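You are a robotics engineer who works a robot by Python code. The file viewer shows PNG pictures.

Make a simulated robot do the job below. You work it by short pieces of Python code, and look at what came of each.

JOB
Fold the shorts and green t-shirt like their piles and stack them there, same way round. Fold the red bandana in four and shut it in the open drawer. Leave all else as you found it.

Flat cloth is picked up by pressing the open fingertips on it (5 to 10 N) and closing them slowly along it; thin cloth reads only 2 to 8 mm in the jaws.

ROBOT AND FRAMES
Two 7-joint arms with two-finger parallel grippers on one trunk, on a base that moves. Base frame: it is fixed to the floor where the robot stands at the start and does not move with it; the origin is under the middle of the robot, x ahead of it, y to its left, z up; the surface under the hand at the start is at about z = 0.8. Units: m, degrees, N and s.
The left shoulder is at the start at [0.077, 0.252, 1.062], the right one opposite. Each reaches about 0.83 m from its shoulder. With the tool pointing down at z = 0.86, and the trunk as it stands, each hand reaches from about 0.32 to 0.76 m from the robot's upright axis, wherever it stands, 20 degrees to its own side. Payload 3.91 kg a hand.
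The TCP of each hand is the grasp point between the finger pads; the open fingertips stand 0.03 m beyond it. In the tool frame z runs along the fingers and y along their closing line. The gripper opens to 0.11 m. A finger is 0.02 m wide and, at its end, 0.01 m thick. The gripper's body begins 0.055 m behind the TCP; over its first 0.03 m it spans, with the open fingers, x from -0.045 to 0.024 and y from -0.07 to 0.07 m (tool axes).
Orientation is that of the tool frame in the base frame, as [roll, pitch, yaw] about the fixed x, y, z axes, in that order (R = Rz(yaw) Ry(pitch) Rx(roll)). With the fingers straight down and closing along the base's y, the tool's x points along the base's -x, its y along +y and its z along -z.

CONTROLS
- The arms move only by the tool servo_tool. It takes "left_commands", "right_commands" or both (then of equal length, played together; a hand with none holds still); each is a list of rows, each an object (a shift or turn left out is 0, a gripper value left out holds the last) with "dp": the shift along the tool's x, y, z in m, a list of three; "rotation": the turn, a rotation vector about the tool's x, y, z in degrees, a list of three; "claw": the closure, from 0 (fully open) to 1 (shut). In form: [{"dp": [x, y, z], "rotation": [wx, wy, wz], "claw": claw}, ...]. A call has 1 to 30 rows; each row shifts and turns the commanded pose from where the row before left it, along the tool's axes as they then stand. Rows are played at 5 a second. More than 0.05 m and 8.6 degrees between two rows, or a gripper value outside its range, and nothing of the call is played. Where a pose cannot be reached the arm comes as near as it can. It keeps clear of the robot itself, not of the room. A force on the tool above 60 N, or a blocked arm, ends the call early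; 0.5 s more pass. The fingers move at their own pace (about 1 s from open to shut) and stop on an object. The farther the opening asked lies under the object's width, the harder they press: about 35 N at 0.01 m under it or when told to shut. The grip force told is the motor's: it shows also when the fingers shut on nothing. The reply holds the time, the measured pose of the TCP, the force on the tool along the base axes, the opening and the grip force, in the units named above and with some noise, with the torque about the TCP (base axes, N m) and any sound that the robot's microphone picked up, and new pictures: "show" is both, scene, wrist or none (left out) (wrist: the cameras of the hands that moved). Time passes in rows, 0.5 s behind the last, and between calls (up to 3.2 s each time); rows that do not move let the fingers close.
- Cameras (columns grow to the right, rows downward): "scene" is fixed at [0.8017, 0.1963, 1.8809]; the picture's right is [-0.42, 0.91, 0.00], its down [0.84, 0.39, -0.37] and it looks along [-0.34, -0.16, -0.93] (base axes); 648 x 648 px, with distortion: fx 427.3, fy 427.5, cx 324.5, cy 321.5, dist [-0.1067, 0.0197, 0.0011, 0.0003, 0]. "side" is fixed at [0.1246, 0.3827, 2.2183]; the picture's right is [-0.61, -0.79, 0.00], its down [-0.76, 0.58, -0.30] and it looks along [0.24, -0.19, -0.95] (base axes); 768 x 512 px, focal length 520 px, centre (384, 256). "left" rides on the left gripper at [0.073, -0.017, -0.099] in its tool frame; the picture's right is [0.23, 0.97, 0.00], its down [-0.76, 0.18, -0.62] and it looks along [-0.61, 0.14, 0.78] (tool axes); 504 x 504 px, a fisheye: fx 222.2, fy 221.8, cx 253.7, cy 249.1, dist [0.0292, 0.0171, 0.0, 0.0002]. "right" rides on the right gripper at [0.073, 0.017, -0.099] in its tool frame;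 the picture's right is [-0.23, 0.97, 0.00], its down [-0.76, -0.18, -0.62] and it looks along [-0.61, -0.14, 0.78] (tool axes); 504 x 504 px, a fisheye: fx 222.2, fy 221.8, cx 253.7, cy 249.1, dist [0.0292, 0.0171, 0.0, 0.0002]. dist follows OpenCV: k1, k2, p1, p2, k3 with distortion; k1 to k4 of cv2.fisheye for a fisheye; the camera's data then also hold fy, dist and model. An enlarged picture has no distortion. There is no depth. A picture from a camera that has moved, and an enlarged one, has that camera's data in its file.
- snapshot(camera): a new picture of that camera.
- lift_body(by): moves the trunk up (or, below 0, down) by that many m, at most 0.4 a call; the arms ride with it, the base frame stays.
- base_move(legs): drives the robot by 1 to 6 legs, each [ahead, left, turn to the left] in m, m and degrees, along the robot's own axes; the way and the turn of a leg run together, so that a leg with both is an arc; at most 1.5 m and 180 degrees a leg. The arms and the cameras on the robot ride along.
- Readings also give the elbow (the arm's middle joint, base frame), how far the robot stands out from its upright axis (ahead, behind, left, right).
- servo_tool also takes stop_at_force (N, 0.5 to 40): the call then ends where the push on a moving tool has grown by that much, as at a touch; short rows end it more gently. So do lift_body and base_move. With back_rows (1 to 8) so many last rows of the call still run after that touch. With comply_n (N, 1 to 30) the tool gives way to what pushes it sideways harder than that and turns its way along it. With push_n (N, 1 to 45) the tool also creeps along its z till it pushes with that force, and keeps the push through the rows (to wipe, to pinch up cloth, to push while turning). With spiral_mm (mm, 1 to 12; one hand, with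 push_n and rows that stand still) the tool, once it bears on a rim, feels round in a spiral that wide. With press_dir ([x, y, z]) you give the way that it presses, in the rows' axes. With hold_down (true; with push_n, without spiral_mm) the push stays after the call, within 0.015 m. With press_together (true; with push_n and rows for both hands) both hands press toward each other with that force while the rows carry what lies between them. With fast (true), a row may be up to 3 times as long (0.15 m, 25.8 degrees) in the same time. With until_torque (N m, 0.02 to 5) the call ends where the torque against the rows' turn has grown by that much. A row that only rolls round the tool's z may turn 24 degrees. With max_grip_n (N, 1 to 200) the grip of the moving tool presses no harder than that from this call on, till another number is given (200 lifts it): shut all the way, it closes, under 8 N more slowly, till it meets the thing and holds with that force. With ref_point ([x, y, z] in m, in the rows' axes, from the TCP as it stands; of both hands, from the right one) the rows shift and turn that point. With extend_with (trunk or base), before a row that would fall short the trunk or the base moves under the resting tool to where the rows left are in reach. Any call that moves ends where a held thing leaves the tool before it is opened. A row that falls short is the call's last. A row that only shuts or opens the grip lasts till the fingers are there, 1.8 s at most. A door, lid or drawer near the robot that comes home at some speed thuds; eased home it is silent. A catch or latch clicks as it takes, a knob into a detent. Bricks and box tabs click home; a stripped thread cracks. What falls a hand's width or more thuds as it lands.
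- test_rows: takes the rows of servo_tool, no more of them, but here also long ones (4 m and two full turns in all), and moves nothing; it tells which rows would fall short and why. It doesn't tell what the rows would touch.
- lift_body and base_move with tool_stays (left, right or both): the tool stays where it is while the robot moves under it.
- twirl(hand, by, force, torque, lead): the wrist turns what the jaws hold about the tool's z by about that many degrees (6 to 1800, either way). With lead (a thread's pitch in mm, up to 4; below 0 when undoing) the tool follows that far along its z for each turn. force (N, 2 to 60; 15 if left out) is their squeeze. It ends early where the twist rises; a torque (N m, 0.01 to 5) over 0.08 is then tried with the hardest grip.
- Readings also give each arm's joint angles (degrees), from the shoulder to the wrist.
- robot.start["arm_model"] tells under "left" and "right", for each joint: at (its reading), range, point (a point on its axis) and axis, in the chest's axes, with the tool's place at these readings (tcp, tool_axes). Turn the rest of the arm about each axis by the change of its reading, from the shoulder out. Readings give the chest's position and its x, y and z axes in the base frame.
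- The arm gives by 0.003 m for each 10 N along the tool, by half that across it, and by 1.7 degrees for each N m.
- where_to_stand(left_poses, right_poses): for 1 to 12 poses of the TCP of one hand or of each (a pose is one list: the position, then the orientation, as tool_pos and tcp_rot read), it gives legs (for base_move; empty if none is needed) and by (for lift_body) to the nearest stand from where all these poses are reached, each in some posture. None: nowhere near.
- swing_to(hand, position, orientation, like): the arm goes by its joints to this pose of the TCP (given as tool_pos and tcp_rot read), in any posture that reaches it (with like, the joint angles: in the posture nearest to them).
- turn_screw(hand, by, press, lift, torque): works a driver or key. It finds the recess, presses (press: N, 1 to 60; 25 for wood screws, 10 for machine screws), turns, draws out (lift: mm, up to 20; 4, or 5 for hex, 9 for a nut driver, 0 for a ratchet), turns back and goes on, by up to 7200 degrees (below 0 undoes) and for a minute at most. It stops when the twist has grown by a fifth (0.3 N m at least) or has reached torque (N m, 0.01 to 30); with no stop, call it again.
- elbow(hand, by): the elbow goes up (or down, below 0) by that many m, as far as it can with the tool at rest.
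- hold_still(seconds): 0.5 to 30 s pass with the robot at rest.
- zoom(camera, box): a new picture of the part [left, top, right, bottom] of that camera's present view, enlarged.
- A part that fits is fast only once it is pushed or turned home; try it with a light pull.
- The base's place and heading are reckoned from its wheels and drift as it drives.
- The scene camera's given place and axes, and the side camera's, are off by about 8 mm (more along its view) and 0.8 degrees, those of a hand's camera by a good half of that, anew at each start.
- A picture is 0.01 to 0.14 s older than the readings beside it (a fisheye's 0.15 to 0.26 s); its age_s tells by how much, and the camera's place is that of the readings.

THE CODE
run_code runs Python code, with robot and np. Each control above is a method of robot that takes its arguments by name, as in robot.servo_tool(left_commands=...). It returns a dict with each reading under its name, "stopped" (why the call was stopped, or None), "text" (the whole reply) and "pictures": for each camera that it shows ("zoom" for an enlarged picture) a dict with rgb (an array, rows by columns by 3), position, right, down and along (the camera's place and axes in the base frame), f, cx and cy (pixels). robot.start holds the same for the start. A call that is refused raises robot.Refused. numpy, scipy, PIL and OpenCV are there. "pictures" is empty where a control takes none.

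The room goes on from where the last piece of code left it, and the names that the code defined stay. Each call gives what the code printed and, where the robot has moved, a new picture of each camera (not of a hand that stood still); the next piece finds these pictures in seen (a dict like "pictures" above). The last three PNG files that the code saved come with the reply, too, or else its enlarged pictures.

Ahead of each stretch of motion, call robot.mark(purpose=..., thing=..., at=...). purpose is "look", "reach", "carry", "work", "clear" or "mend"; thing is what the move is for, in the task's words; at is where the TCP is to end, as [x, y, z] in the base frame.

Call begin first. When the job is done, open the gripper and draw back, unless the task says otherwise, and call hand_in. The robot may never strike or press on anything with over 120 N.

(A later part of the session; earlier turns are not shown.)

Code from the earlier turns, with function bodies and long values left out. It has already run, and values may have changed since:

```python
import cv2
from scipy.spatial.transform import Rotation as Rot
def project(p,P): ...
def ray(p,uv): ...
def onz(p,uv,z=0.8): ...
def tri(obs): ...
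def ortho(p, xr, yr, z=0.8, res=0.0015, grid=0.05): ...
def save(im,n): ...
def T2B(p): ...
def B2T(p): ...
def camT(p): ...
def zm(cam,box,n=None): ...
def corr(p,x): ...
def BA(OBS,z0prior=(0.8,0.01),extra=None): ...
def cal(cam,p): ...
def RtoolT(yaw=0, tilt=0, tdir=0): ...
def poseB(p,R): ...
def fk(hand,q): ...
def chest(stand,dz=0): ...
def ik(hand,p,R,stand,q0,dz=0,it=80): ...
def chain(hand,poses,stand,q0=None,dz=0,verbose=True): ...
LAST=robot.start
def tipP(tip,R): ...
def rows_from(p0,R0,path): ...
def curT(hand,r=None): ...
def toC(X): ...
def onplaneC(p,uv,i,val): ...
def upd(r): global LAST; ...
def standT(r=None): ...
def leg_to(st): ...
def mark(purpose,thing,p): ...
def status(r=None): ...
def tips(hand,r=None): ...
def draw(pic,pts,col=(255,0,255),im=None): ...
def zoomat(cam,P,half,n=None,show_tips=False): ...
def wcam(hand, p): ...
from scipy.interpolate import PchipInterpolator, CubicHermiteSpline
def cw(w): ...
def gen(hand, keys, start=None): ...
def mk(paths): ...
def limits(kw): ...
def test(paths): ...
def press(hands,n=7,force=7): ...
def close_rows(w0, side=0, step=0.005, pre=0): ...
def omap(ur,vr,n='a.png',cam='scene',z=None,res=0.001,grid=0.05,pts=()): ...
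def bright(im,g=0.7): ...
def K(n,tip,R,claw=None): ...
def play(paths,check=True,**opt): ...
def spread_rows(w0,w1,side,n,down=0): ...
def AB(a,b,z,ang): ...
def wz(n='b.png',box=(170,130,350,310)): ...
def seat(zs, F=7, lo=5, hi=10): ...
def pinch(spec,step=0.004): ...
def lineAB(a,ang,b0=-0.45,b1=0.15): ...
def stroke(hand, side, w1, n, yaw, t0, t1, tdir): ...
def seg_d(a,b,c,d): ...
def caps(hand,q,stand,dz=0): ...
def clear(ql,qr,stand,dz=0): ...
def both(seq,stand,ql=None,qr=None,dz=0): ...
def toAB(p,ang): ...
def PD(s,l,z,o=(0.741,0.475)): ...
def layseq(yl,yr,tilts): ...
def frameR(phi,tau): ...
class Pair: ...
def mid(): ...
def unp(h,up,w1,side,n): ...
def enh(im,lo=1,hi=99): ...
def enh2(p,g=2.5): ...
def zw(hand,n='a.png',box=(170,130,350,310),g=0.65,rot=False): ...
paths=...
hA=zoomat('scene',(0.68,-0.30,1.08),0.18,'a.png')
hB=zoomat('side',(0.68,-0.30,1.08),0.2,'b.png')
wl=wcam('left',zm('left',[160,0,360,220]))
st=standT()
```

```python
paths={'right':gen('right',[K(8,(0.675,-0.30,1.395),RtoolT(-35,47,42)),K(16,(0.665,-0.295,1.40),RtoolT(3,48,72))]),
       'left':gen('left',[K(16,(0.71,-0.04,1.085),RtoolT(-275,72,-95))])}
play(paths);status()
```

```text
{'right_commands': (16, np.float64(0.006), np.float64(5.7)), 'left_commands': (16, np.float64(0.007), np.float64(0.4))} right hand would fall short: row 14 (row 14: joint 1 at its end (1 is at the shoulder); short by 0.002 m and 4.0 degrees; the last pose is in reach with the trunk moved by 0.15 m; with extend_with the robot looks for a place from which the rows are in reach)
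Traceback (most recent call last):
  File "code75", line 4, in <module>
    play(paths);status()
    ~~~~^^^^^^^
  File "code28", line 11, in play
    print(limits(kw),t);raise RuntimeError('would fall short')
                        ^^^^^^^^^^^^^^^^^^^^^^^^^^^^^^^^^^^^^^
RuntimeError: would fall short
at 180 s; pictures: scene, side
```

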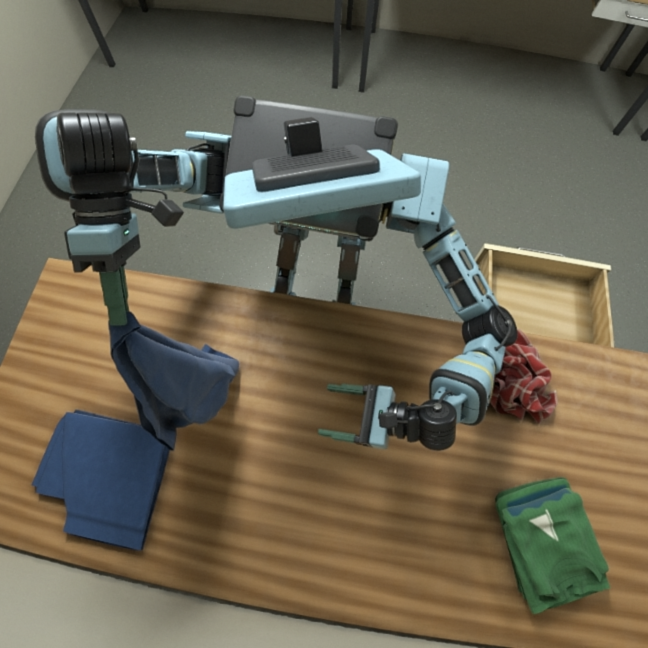

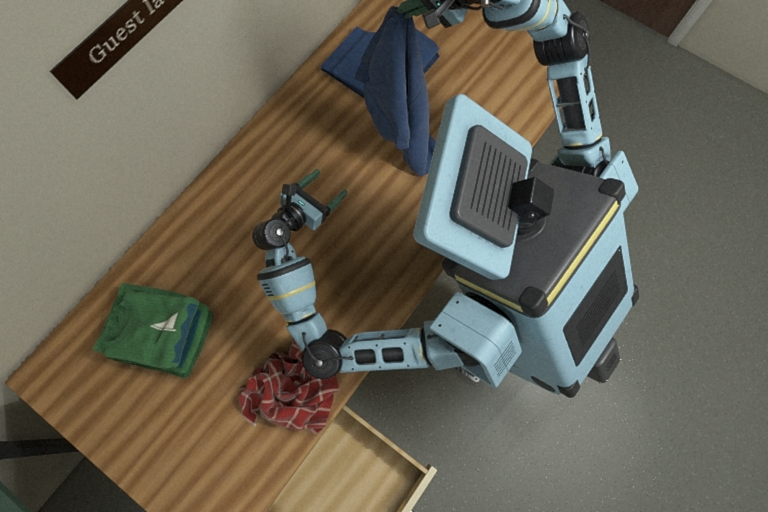

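```python
hA=zoomat('scene',(0.70,-0.24,1.12),0.18,'a.png');hB=zoomat('side',(0.70,-0.24,1.12),0.2,'b.png')
wl=wcam('left',robot.snapshot(camera='left')['pictures']['left']);save(cv2.resize(bright(wl['rgb'],0.6),None,fx=1.5,fy=1.5),'c.png')
```

```text
at 180 s; pictures: a.png, b.png, c.png
```

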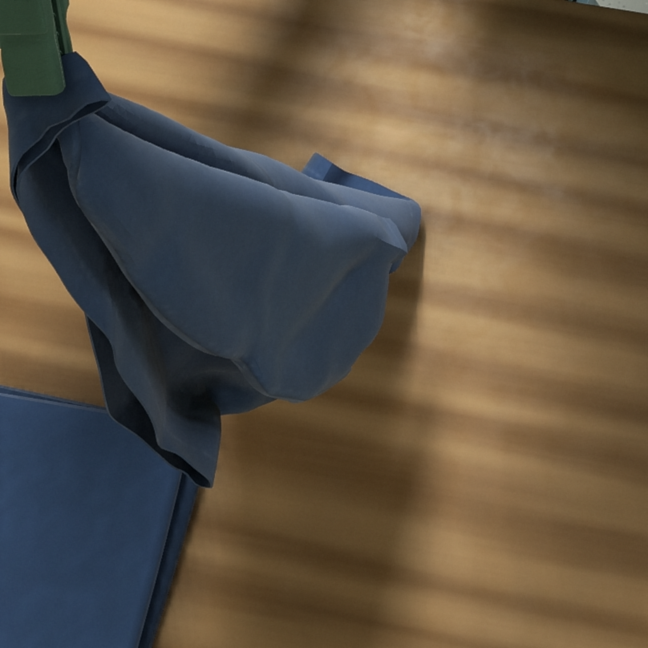

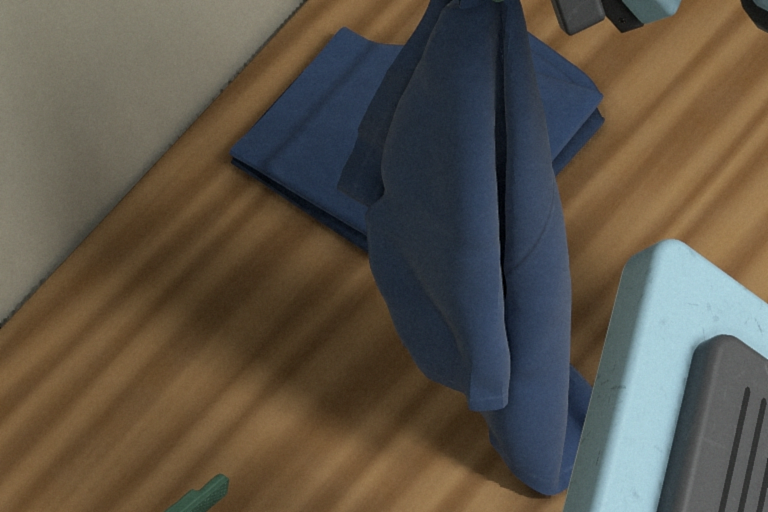

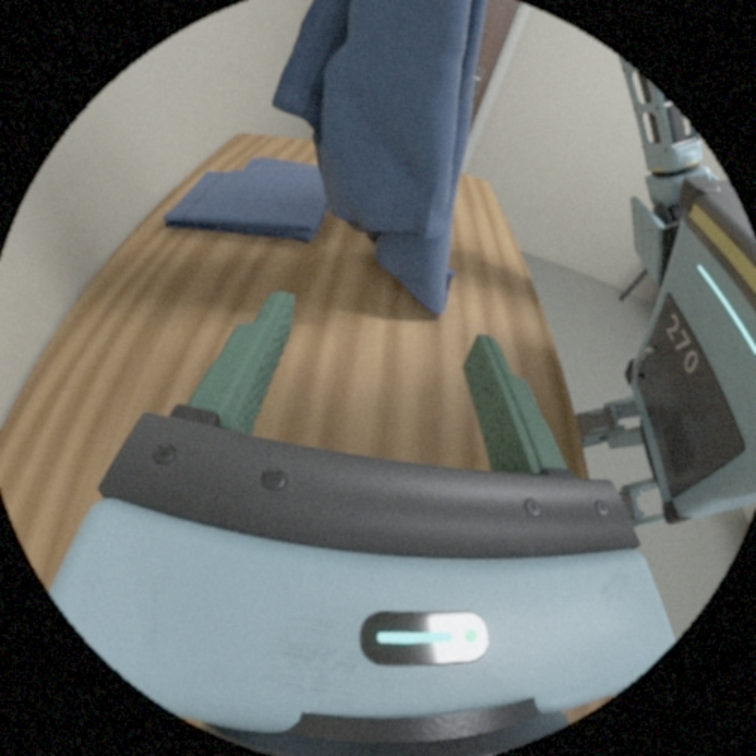

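```python
r=upd(robot.lift_body(by=0.13));status();print(r['chest position'],r['chest axes'],r['stands out'])
pr,Rr=curT('right')
paths={'right':gen('right',[K(8,(0.67,-0.30,1.485),RtoolT(-35,47,42)),K(16,(0.665,-0.295,1.48),RtoolT(0,48,72))]),
       'left':gen('left',[K(16,(0.70,-0.04,1.16),RtoolT(-275,72,-95))])}
play(paths);status()
```

```text
t 182.1 stand [ 0.097 -0.166 -0.3  ] chest z 1.2051
left tcp [ 0.6706 -0.0115  1.1578] tip [ 0.6705 -0.04    1.1484] z [-0.   -0.95 -0.31] F [-0.  -0.1 -0.1] w 0.0794 gf 0.1 [ 84.  36. -39.  78. -58.  78. -57.]
right tcp [ 0.6555 -0.314   1.5087] tip [ 0.6765 -0.3104  1.4876] z [ 0.7   0.12 -0.7 ] F [ 0.5  0.2 -2.3] w 0.004 gf 31.2 [152.  18. -73.  57. -96.  97. -67.]
[0.1644, -0.131, 1.2051] [[0.9078, 0.2471, -0.339], [-0.2626, 0.9649, 0.0], [0.327, 0.0891, 0.9408]] [0.63, 0.28, 0.51, 0.4]
t 185.9 stand [ 0.097 -0.166 -0.3  ] chest z 1.2051
left tcp [ 0.7019 -0.0115  1.1714] tip [ 0.6997 -0.04    1.1621] z [-0.07 -0.95 -0.31] F [-0.1 -0.3 -0.3] w 0.0794 gf 0.1 [ 91.  30. -41.  61. -58.  87. -64.]
right tcp [ 0.6559 -0.316   1.5029] tip [ 0.6627 -0.2948  1.4828] z [ 0.23  0.71 -0.67] F [ 0.6  0.7 -1.9] w 0.004 gf 30.8 [ 146.   11.  -56.   22.  -73.  105. -145.]
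at 186 s; pictures: scene, right, left, side
```

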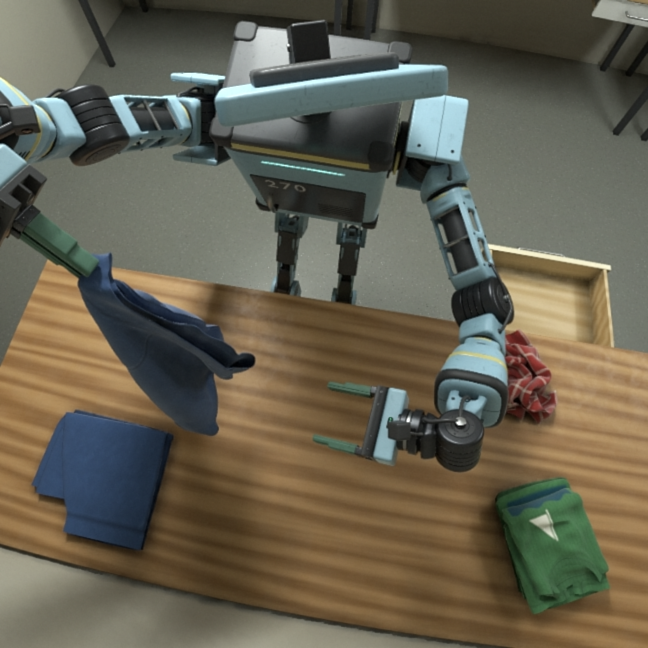

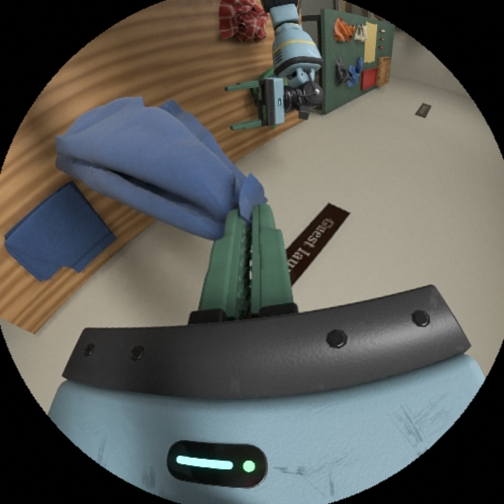

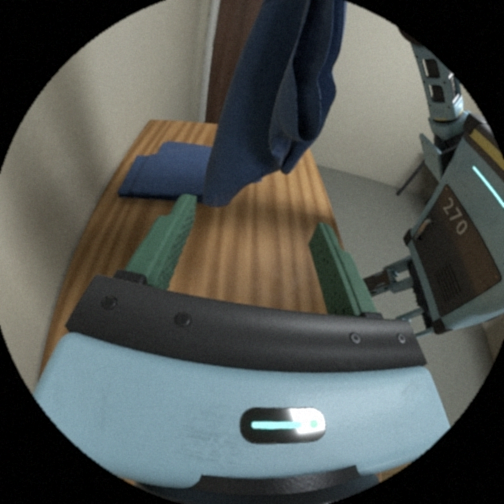

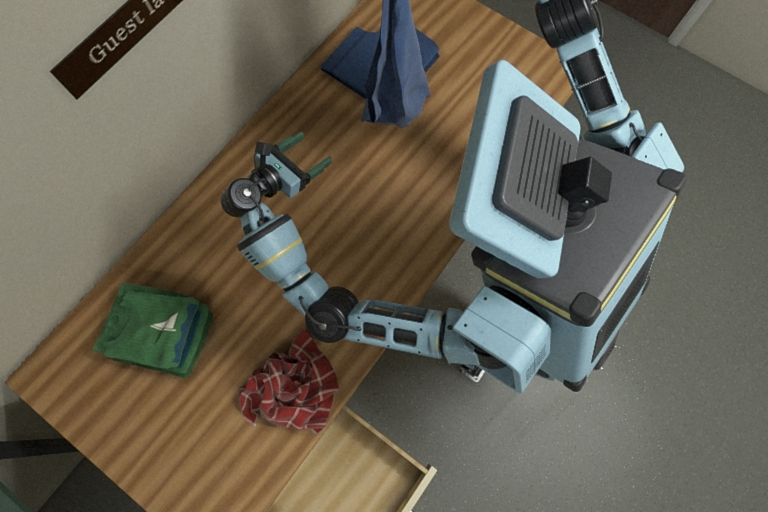

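```python
def chest(stand,dz=0):
    f=dz/0.132;a=np.radians(32.25+(19.8-32.25)*f);x=0.06+(0.027-0.06)*f
    Rz=Rot.from_euler('z',stand[2],degrees=True).as_matrix()
    return np.array([stand[0],stand[1],1.073+dz])+Rz@np.array([x,0,0]),Rz@Rot.from_euler('y',a).as_matrix()
hA=zoomat('scene',(0.66,-0.24,1.17),0.18,'a.png');hB=zoomat('side',(0.66,-0.24,1.12),0.2,'b.png')
wl=wcam('left',robot.snapshot(camera='left')['pictures']['left']);save(cv2.resize(bright(wl['rgb'],0.6)[:300,100:420],None,fx=2.5,fy=2.5),'c.png')
```

```text
at 190 s; pictures: a.png, b.png, c.png
```

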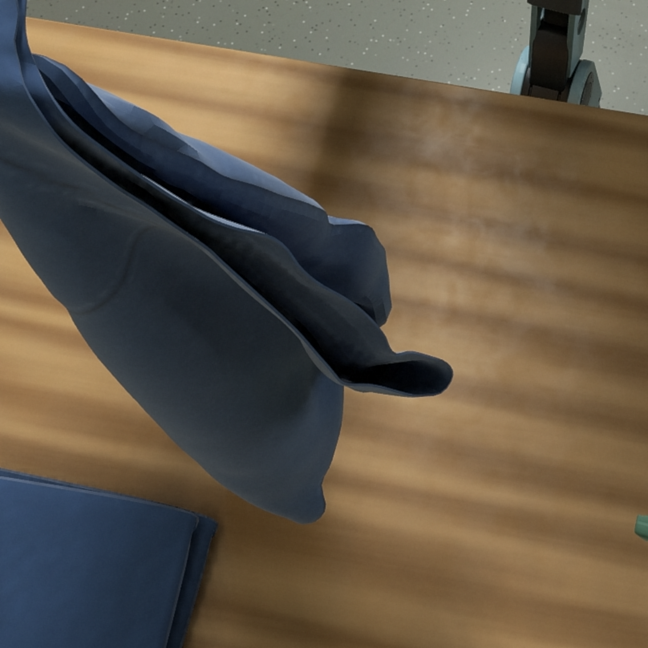

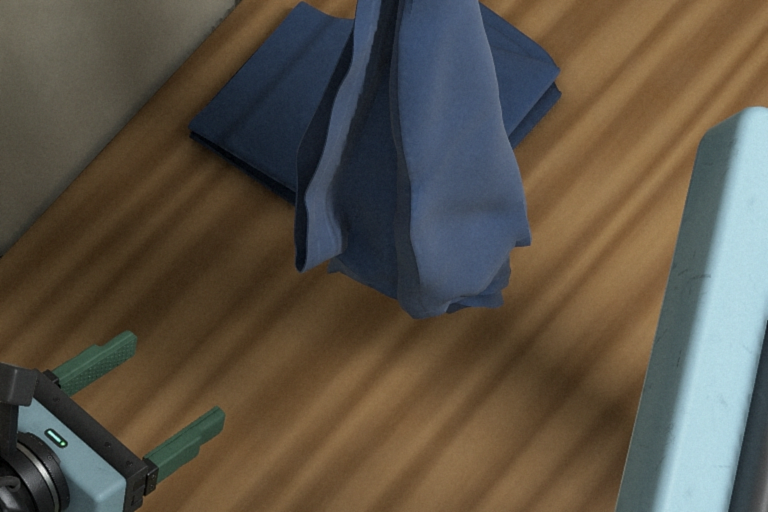

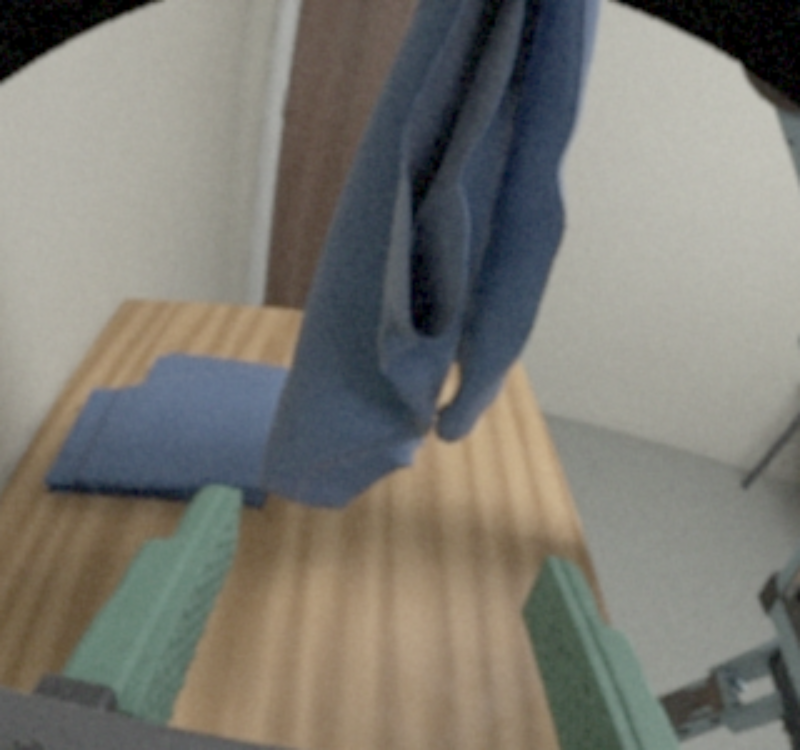

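```python
Xc,e=tri([(hA,(453,374)),(hB,(301,272)),(wl,(271.2,134.4))]);print(Xc,e)
print('upper bend',tri([(hA,(393,351)),(hB,(306,196)),(wl,(285,76))]))
print('other ply',tri([(hA,(345,385)),(hB,(298,160)),(wl,(263,66))]))
print('seam end',tri([(hB,(342,252)),(wl,(272,150))]))
print('wrist only/side',tri([(hB,(301,272)),(wl,(271.2,134.4))])[0],tri([(hA,(453,374)),(hB,(301,272))])[0])
save(draw(hA,tips('left')+[Xc]),'a.png')
```

```text
[ 0.6792 -0.166   1.1647] [np.float64(0.0008917032995485627), np.float64(0.003443028472075157), np.float64(0.003030655185551489)]
upper bend (array([ 0.6837, -0.1865,  1.2282]), [np.float64(0.0015334668607464921), np.float64(0.00592631023083152), np.float64(0.007142190923510476)])
other ply (array([ 0.7061, -0.2064,  1.2295]), [np.float64(0.0012237816260318747), np.float64(0.005910428732844901), np.float64(0.006923753551444073)])
seam end (array([ 0.6719, -0.2089,  1.128 ]), [np.float64(0.013340380953410851), np.float64(0.013340380953410683)])
wrist only/side [ 0.6797 -0.166   1.1644] [ 0.6797 -0.1648  1.1714]
at 190 s; pictures: a.png
```

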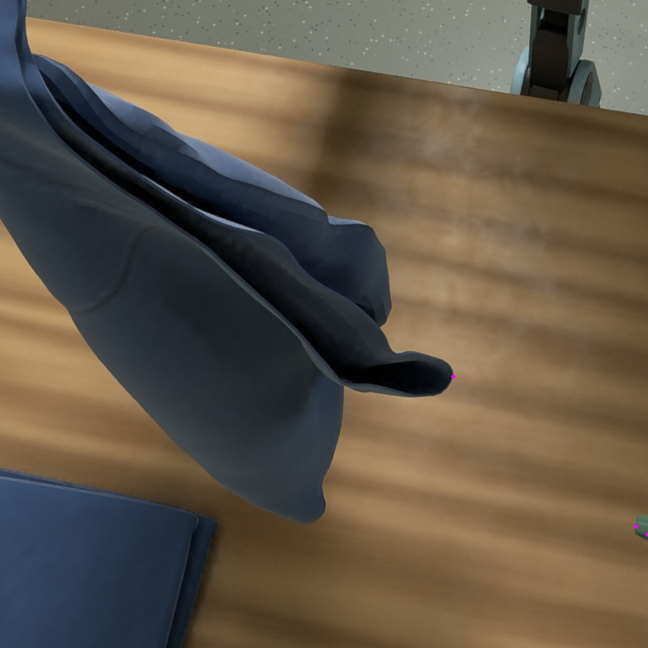

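```python
Rg=RtoolT(-270,65,-90);tp=np.array([0.684,-0.205,1.166])
play({'left':gen('left',[K(5,tp-0.07*Rg[:,2],Rg,cw(0.065)),K(10,tp,Rg,cw(0.06))])})
pl,Rl=curT('left')
play({'left':[(pl,Rl,cw(w)) for w in(0.045,0.03,0.015,0,0,0)]});status()
hA=zoomat('scene',(0.66,-0.22,1.17),0.15,'a.png')
```

```text
t 209.3 stand [ 0.097 -0.166 -0.3  ] chest z 1.2052
left tcp [ 0.6831 -0.1775  1.1787] tip [ 0.683  -0.2047  1.166 ] z [-0.   -0.91 -0.42] F [ 0.2 -0.7  0.1] w 0.0038 gf 8.7 [ 95.  18. -50.  73. -71.  69. -44.]
right tcp [ 0.656  -0.3161  1.5027] tip [ 0.6629 -0.2949  1.4826] z [ 0.23  0.71 -0.67] F [ 0.5  0.7 -2.2] w 0.004 gf 30.9 [ 146.   12.  -56.   22.  -73.  105. -145.]
at 209 s; pictures: scene, left, side, a.png
```

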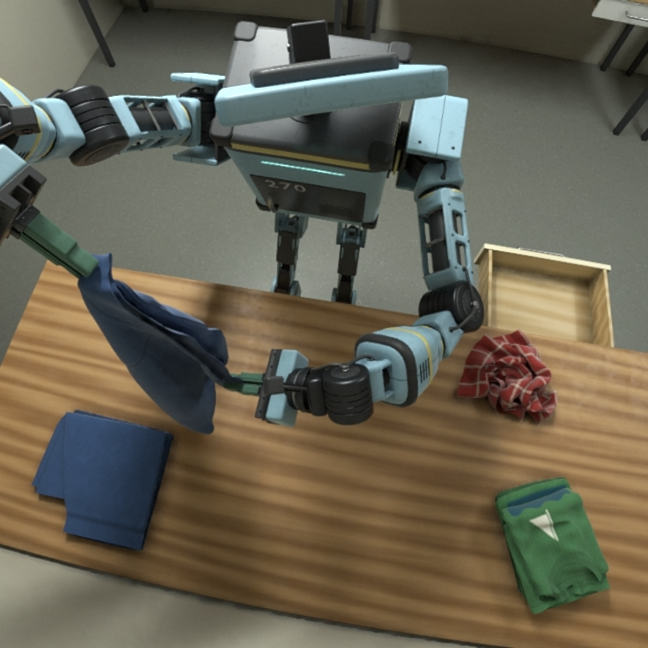

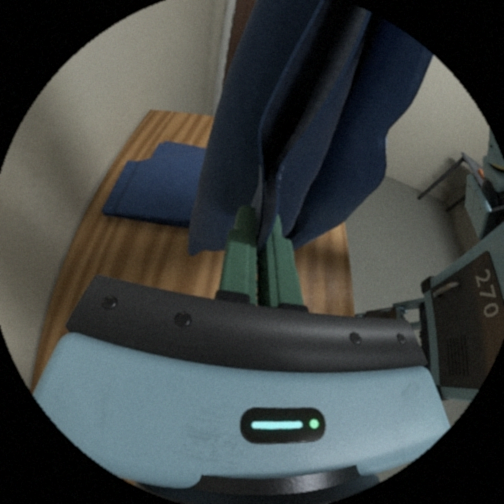

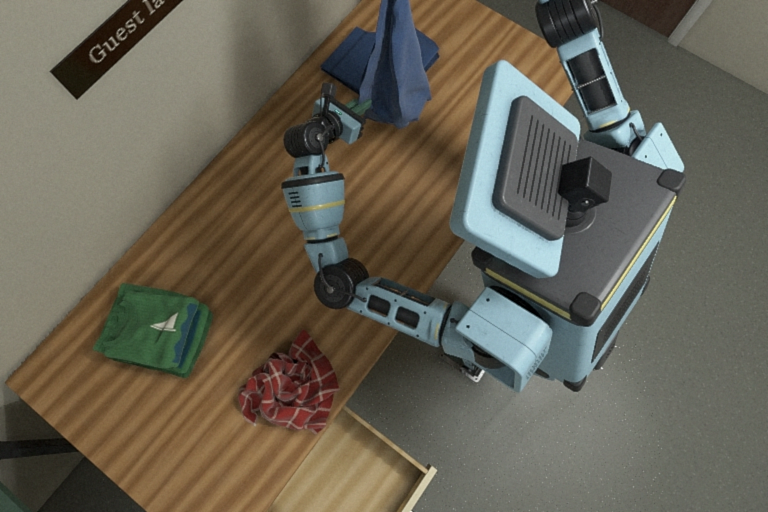

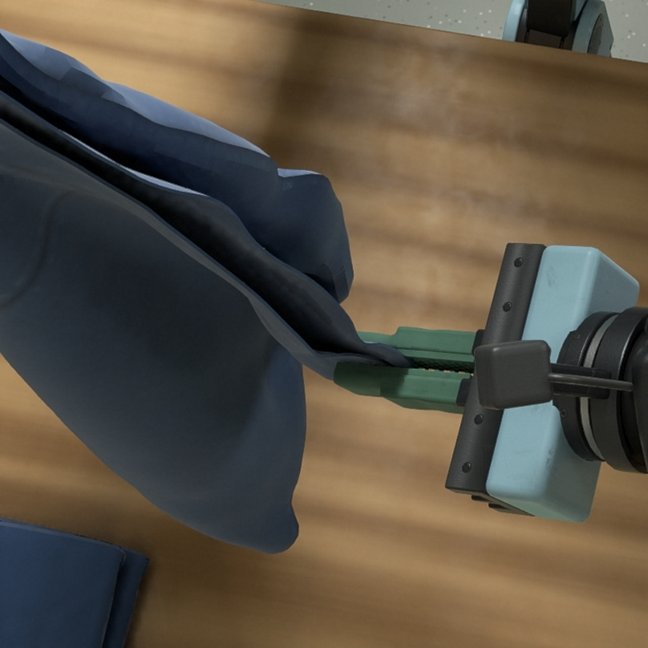

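```python
def pairposes(c,phi,sep,tl,tr,yr=None,tdl=None,tdr=None):
    N=AB(0,1,0,phi);c=np.array(c,float)
    return (c+N*sep/2,RtoolT(phi+90,tl,phi if tdl is None else tdl)),(c-N*sep/2,RtoolT(phi+90 if yr is None else yr,tr,phi if tdr is None else tdr))
mark('work','shorts, spread by the waist corners',(0.76,-0.05,1.40))
L,Rr=pairposes((0.72,-0.24,1.37),-25,0.335,55,55,yr=50,tdr=10)
paths={'left':gen('left',[K(8,(0.73,-0.10,1.24),RtoolT(85,55,-70)),K(18,*L)]),'right':gen('right',[K(8,(0.655,-0.34,1.44),RtoolT(22,50,45)),K(18,*Rr)])}
d=[np.linalg.norm((a[0]+0.03*a[1][:,2])-(b[0]+0.03*b[1][:,2])) for a,b in zip(paths['left'],paths['right'])];print(np.round(d,3))
play(paths);status()
```

```text
[0.327 0.324 0.322 0.321 0.321 0.323 0.323 0.321 0.317 0.313 0.311 0.311
 0.313 0.317 0.322 0.328 0.332 0.335]
t 213.4 stand [ 0.097 -0.166 -0.3  ] chest z 1.2061
left tcp [ 0.769  -0.0781  1.3875] tip [ 0.7912 -0.0887  1.3703] z [ 0.74 -0.35 -0.57] F [-1.1 -3.  -1.9] w 0.0038 gf 9.3 [ 128.   18.  -65.   63. -107.   74.  -70.]
right tcp [ 0.6245 -0.3949  1.3877] tip [ 0.6487 -0.3905  1.3705] z [ 0.81  0.15 -0.57] F [ 1.4  2.7 -0.5] w 0.0038 gf 30.6 [ 146.   49.  -82.  103.  -98.   80. -172.]
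at 213 s; pictures: scene, right, left, side
```

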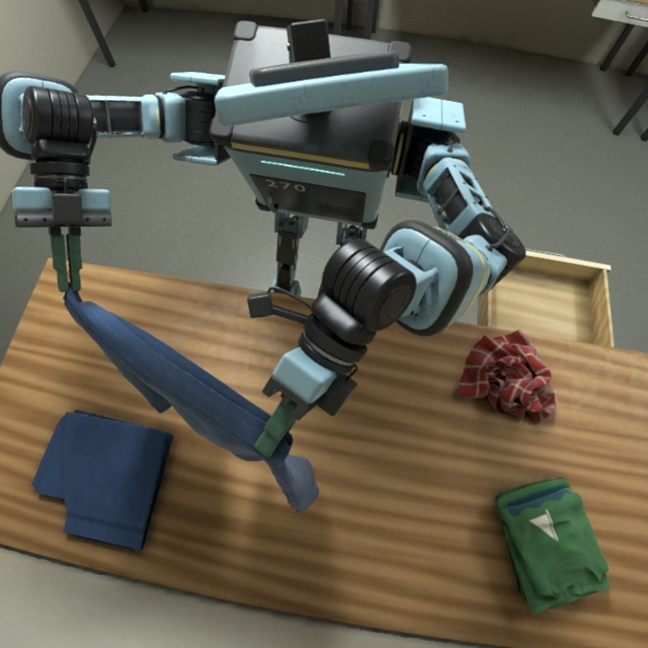

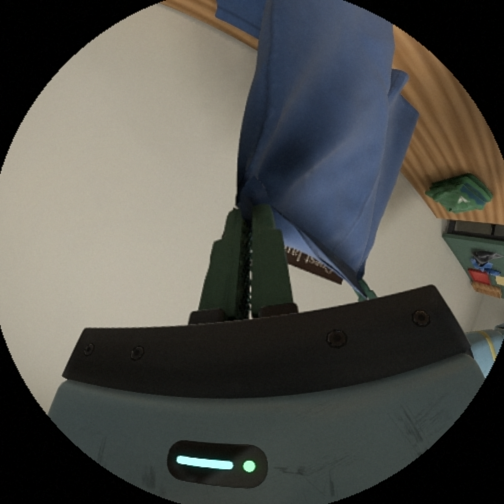

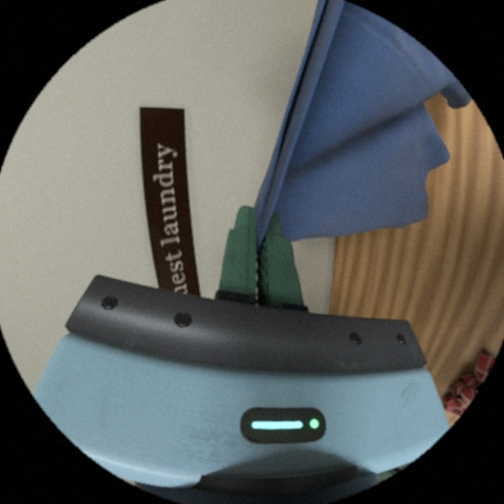

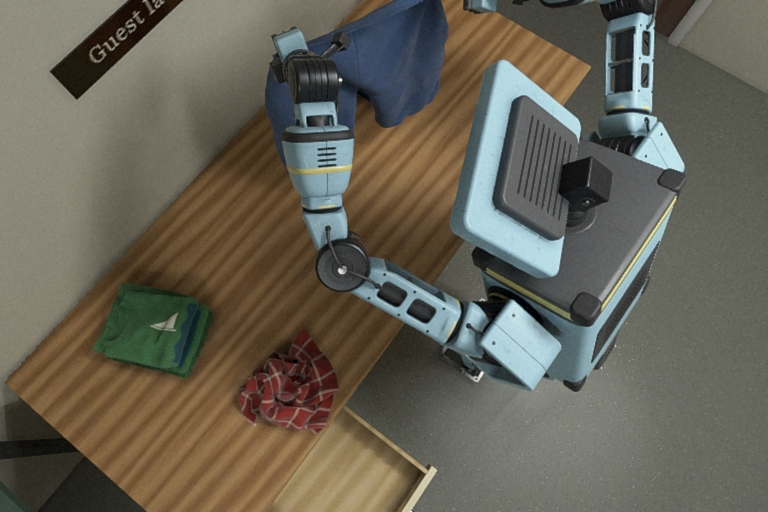

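```python
hB=cal('side',zm('side',[240,0,480,190]));hA=cal('scene',zm('scene',[50,275,330,530]))
save(bright(hB['rgb']),'a.png');save(bright(hA['rgb']),'b.png')
def laypaths(keys,start=None):
    out={}
    for i,h in enumerate(('left','right')):
        out[h]=gen(h,[K(k[0],*pairposes(*k[1:6],**(k[6] if len(k)>6 else {}))[i]) for k in keys])
    return out
def seps(paths): return np.round([np.linalg.norm((a[0]+0.03*a[1][:,2])-(b[0]+0.03*b[1][:,2])) for a,b in zip(paths['left'],paths['right'])],3)
keys=[(9,(0.655,-0.43,1.32),-48,0.332,58,40,dict(yr=38,tdr=-15,tdl=-42)),(17,(0.62,-0.28,1.15),-64,0.332,40,20,dict(tdr=-40,tdl=-50)),(26,(0.585,-0.13,0.97),-74,0.332,18,5)]
paths=laypaths(keys);print(seps(paths));test(paths)
```

```text
[0.332 0.329 0.325 0.322 0.32  0.32  0.323 0.326 0.332 0.337 0.338 0.338
 0.336 0.334 0.332 0.332 0.332 0.332 0.333 0.333 0.333 0.333 0.332 0.332
 0.332 0.332]
{'left_commands': (26, np.float64(0.034), np.float64(3.6)), 'right_commands': (26, np.float64(0.04), np.float64(3.3))}
right hand would fall short: row 2, 3, 4, 6 (row 2: joint 7 at its end (1 is at the shoulder); short by 0.011 m and 1.0 degrees; another posture of the arm reaches the last pose; with extend_with the robot looks for a place from which the rows are in reach)
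at 217 s; pictures: scene, side, a.png, b.png
```

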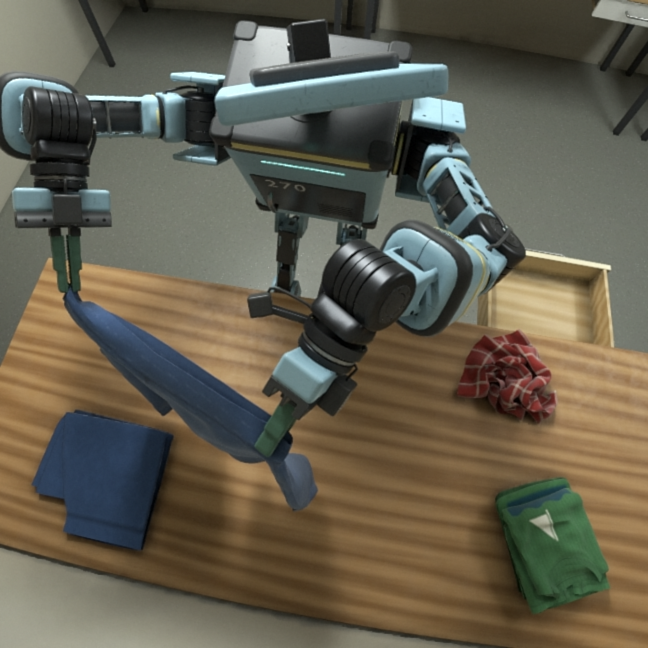

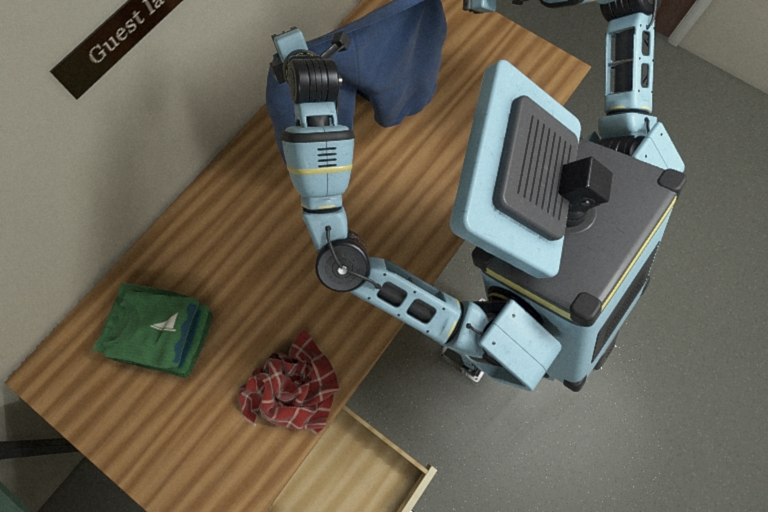

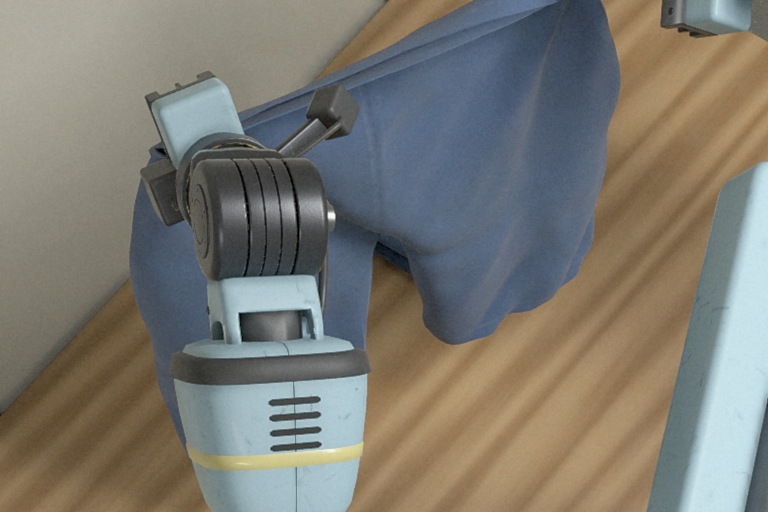

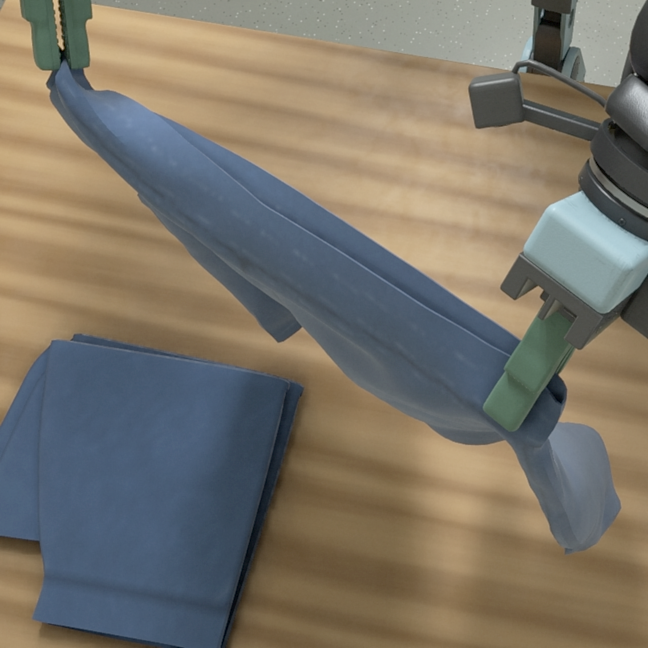

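```python
def laypaths2(keys,start):
    # keys: (row, centre, phi, sep, tilt L, dir L, tilt R, dir R, yaw R less than phi+90)
    ts=[0]+[k[0] for k in keys];Y=np.array([np.r_[start[0],start[1:]]]+[np.r_[k[1],k[2:]] for k in keys],float)
    d=PchipInterpolator(ts,Y).derivative()(ts);d[0]*=0.3;d[-1]*=0.2;sp=CubicHermiteSpline(ts,Y,d);out={'left':[],'right':[]}
    for y in sp(np.arange(1,ts[-1]+1)):
        L,Rr=pairposes(y[:3],y[3],y[4],y[5],y[7],yr=y[3]+90-y[9],tdl=y[6],tdr=y[8])
        out['left'].append(tipP(*L)+(None,));out['right'].append(tipP(*Rr)+(None,))
    return out
st0=((0.72,-0.24,1.37),-25,0.335,55,-25,55,10,15)
keys=[(10,(0.655,-0.43,1.315),-54,0.334,60,-42,42,-12,14),(19,(0.622,-0.28,1.14),-67,0.333,42,-50,22,-35,4),(28,(0.585,-0.125,0.97),-75,0.333,18,-70,5,-70,0)]
paths=laypaths2(keys,st0);test(paths)
```

```text
{'left_commands': (28, np.float64(0.032), np.float64(3.7)), 'right_commands': (28, np.float64(0.034), np.float64(3.6))}
every row is in reach
at 217 s; pictures: scene, side
```

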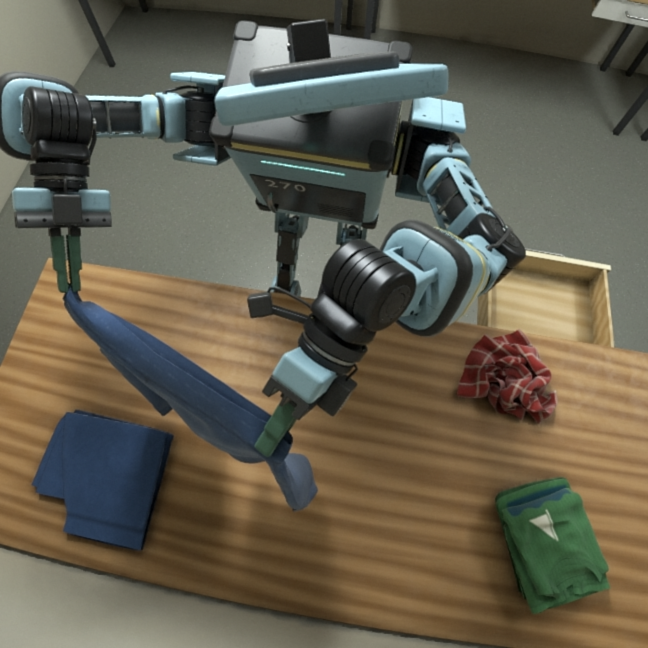

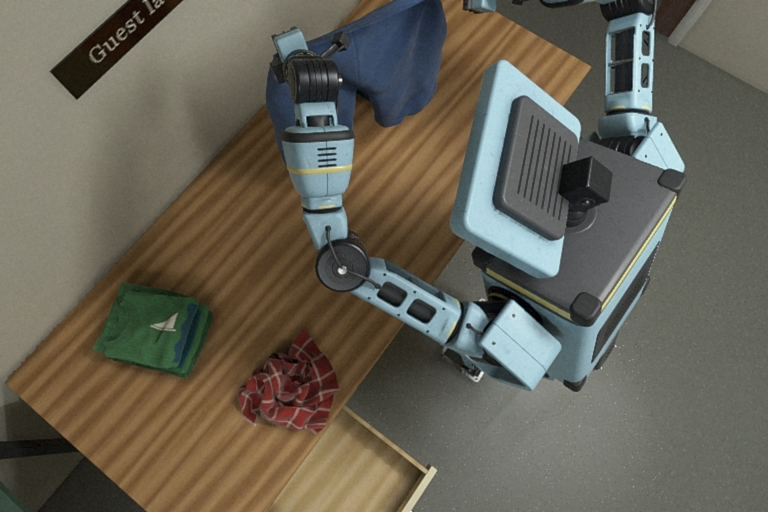

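```python
mark('work','shorts, lay flat on the table',(0.74,0.2,0.845))
play(paths);status()
omap((0.3,1.1),(-0.7,0.2),res=0.001)
```

```text
t 223.3 stand [ 0.097 -0.166 -0.3  ] chest z 1.2056
left tcp [ 0.7432 -0.0729  0.9981] tip [ 0.7465 -0.0817  0.9696] z [ 0.11 -0.29 -0.95] F [-1.3 -0.8 -0.6] w 0.0037 gf 7.9 [ 102.   18.  -77.   58.  -93.   79. -126.]
right tcp [ 0.4233 -0.1665  1.0004] tip [ 0.4241 -0.169   0.9705] z [ 0.03 -0.08 -1.  ] F [ 1.1  0.1 -0.5] w 0.0038 gf 30.7 [ 120.   10. -100.  117.  -85.   83.  -89.]
at 223 s; pictures: scene, right, left, side, a.png
```

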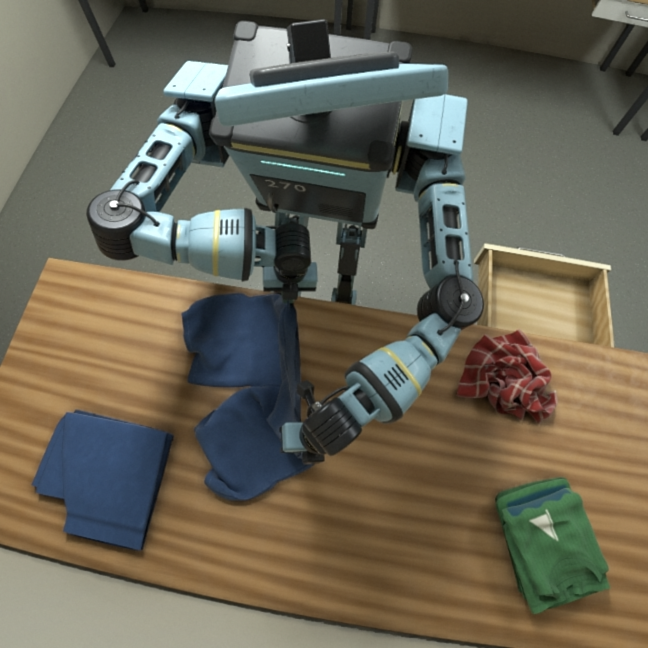

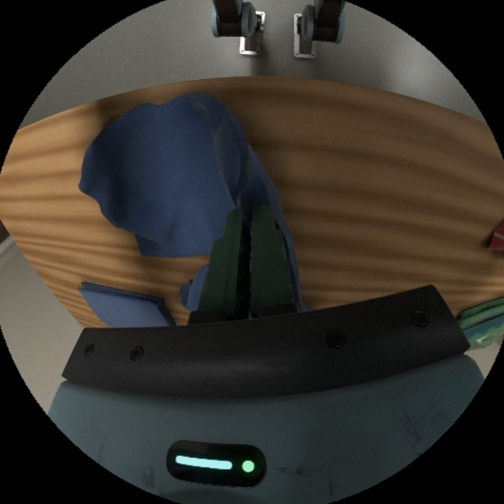

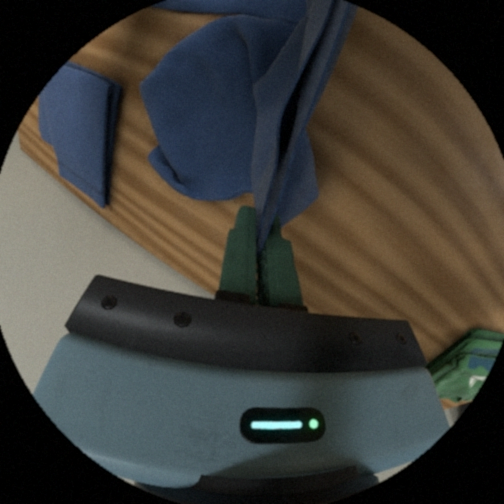

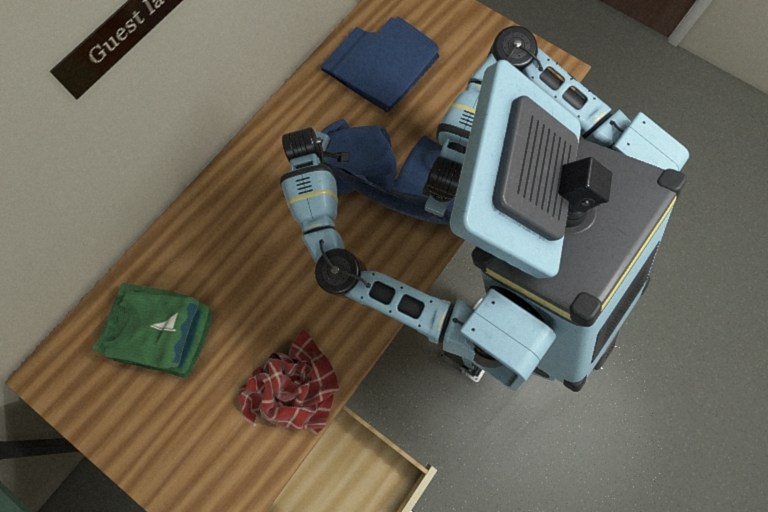

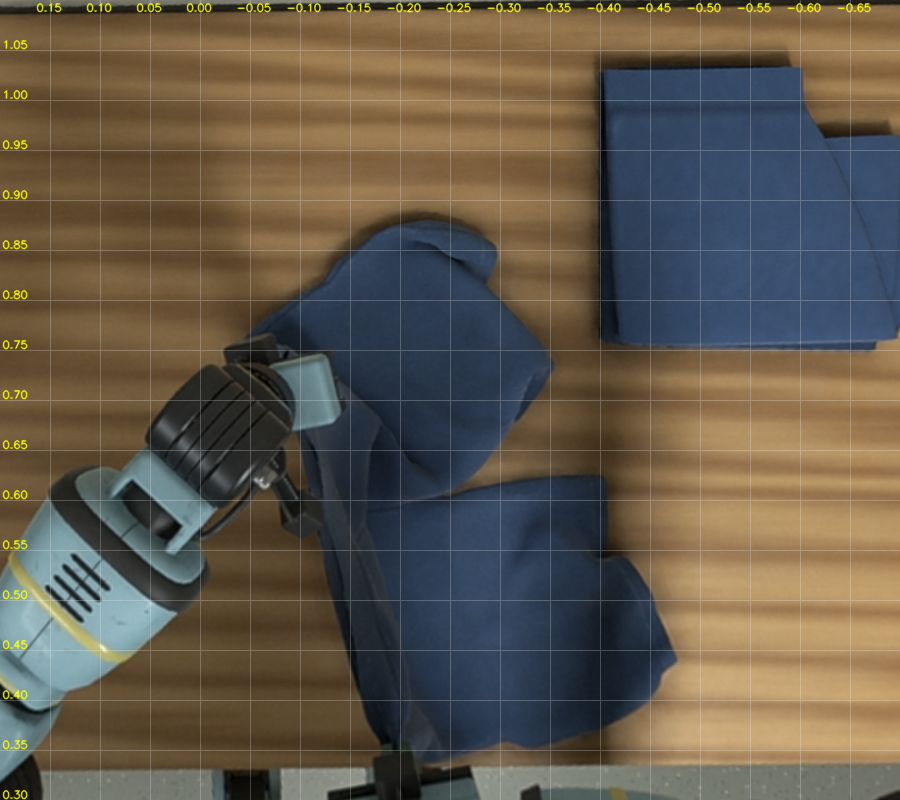

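```python
p1=zoomat('scene',(0.75,-0.24,0.81),0.16);p2=zoomat('scene',(0.49,-0.36,0.81),0.16)
save(np.hstack([bright(p1['rgb']),bright(p2['rgb'])]),'a.png')
w1=wcam('left',zm('left',[120,0,330,215]));w2=wcam('right',zm('right',[70,80,260,270]))
save(np.hstack([bright(w1['rgb'],0.6),bright(w2['rgb'],0.6)]),'b.png')
```

```text
at 227 s; pictures: a.png, b.png
```

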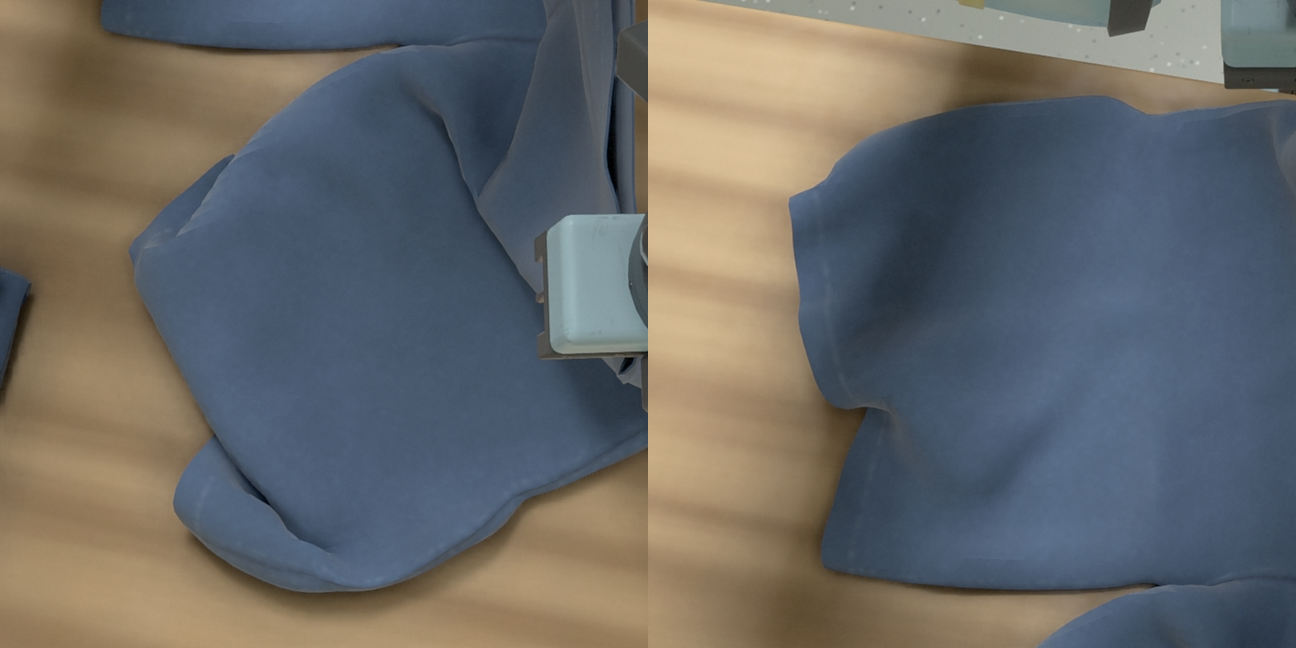

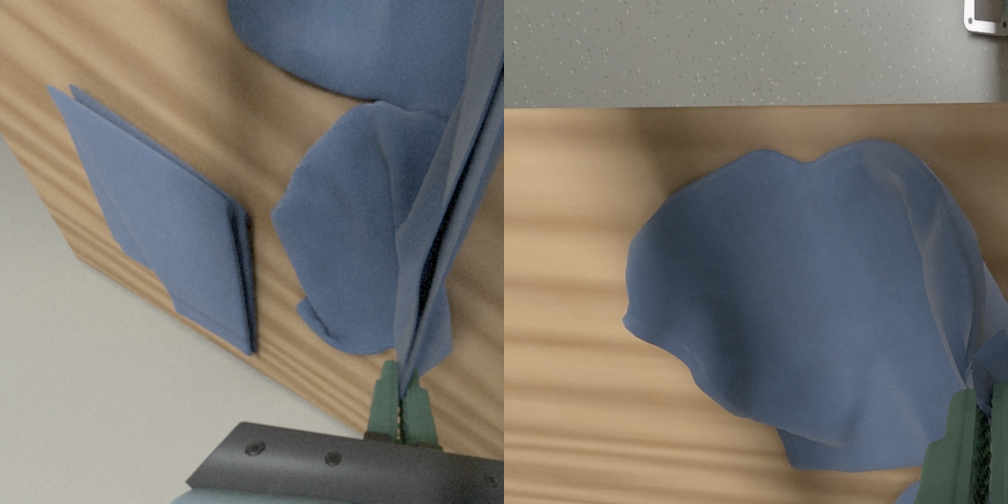

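```python
r=upd(robot.base_move(legs=[[0.01,0.235,0.0]]));c=mid();print(c,standT())
L0,R0_=curT('left'),curT('right')
tl=L0[0]+0.03*L0[1][:,2];tr=R0_[0]+0.03*R0_[1][:,2];phi=np.degrees(np.arctan2((tl-tr)[1],(tl-tr)[0]))-90;print(phi)
dphi=phi+75
st0=(c,phi,0.333,18,-70+dphi,5,-70+dphi,0)
paths=laypaths2([(5,(0.595,0.15,0.895),-77,0.333,22,-60,8,-70,0),(11,(0.592,0.19,0.822),-78,0.335,25,-55,5,-78,0)],st0)
play(paths);status()
omap((0.3,1.1),(-0.45,0.35),res=0.001)
```

```text
[0.5958 0.11   0.9702] [0.1054 0.0676 0.2   ]
-74.60115278503571
t 232.6 stand [0.105 0.068 0.2  ] chest z 1.2056
left tcp [0.7492 0.2359 0.8487] tip [0.7564 0.2255 0.8215] z [ 0.24 -0.35 -0.91] F [-0.8 -0.8 -0.1] w 0.0037 gf 8.3 [  86.   28.  -78.   62.  -98.   58. -138.]
right tcp [0.4277 0.1593 0.8523] tip [0.4283 0.1566 0.8224] z [ 0.02 -0.09 -1.  ] F [0.6 0.  0. ] w 0.0038 gf 30.0 [ 103.   -9. -112.   94.  -98.   75.  -86.]
at 233 s; pictures: scene, right, left, side, a.png
```

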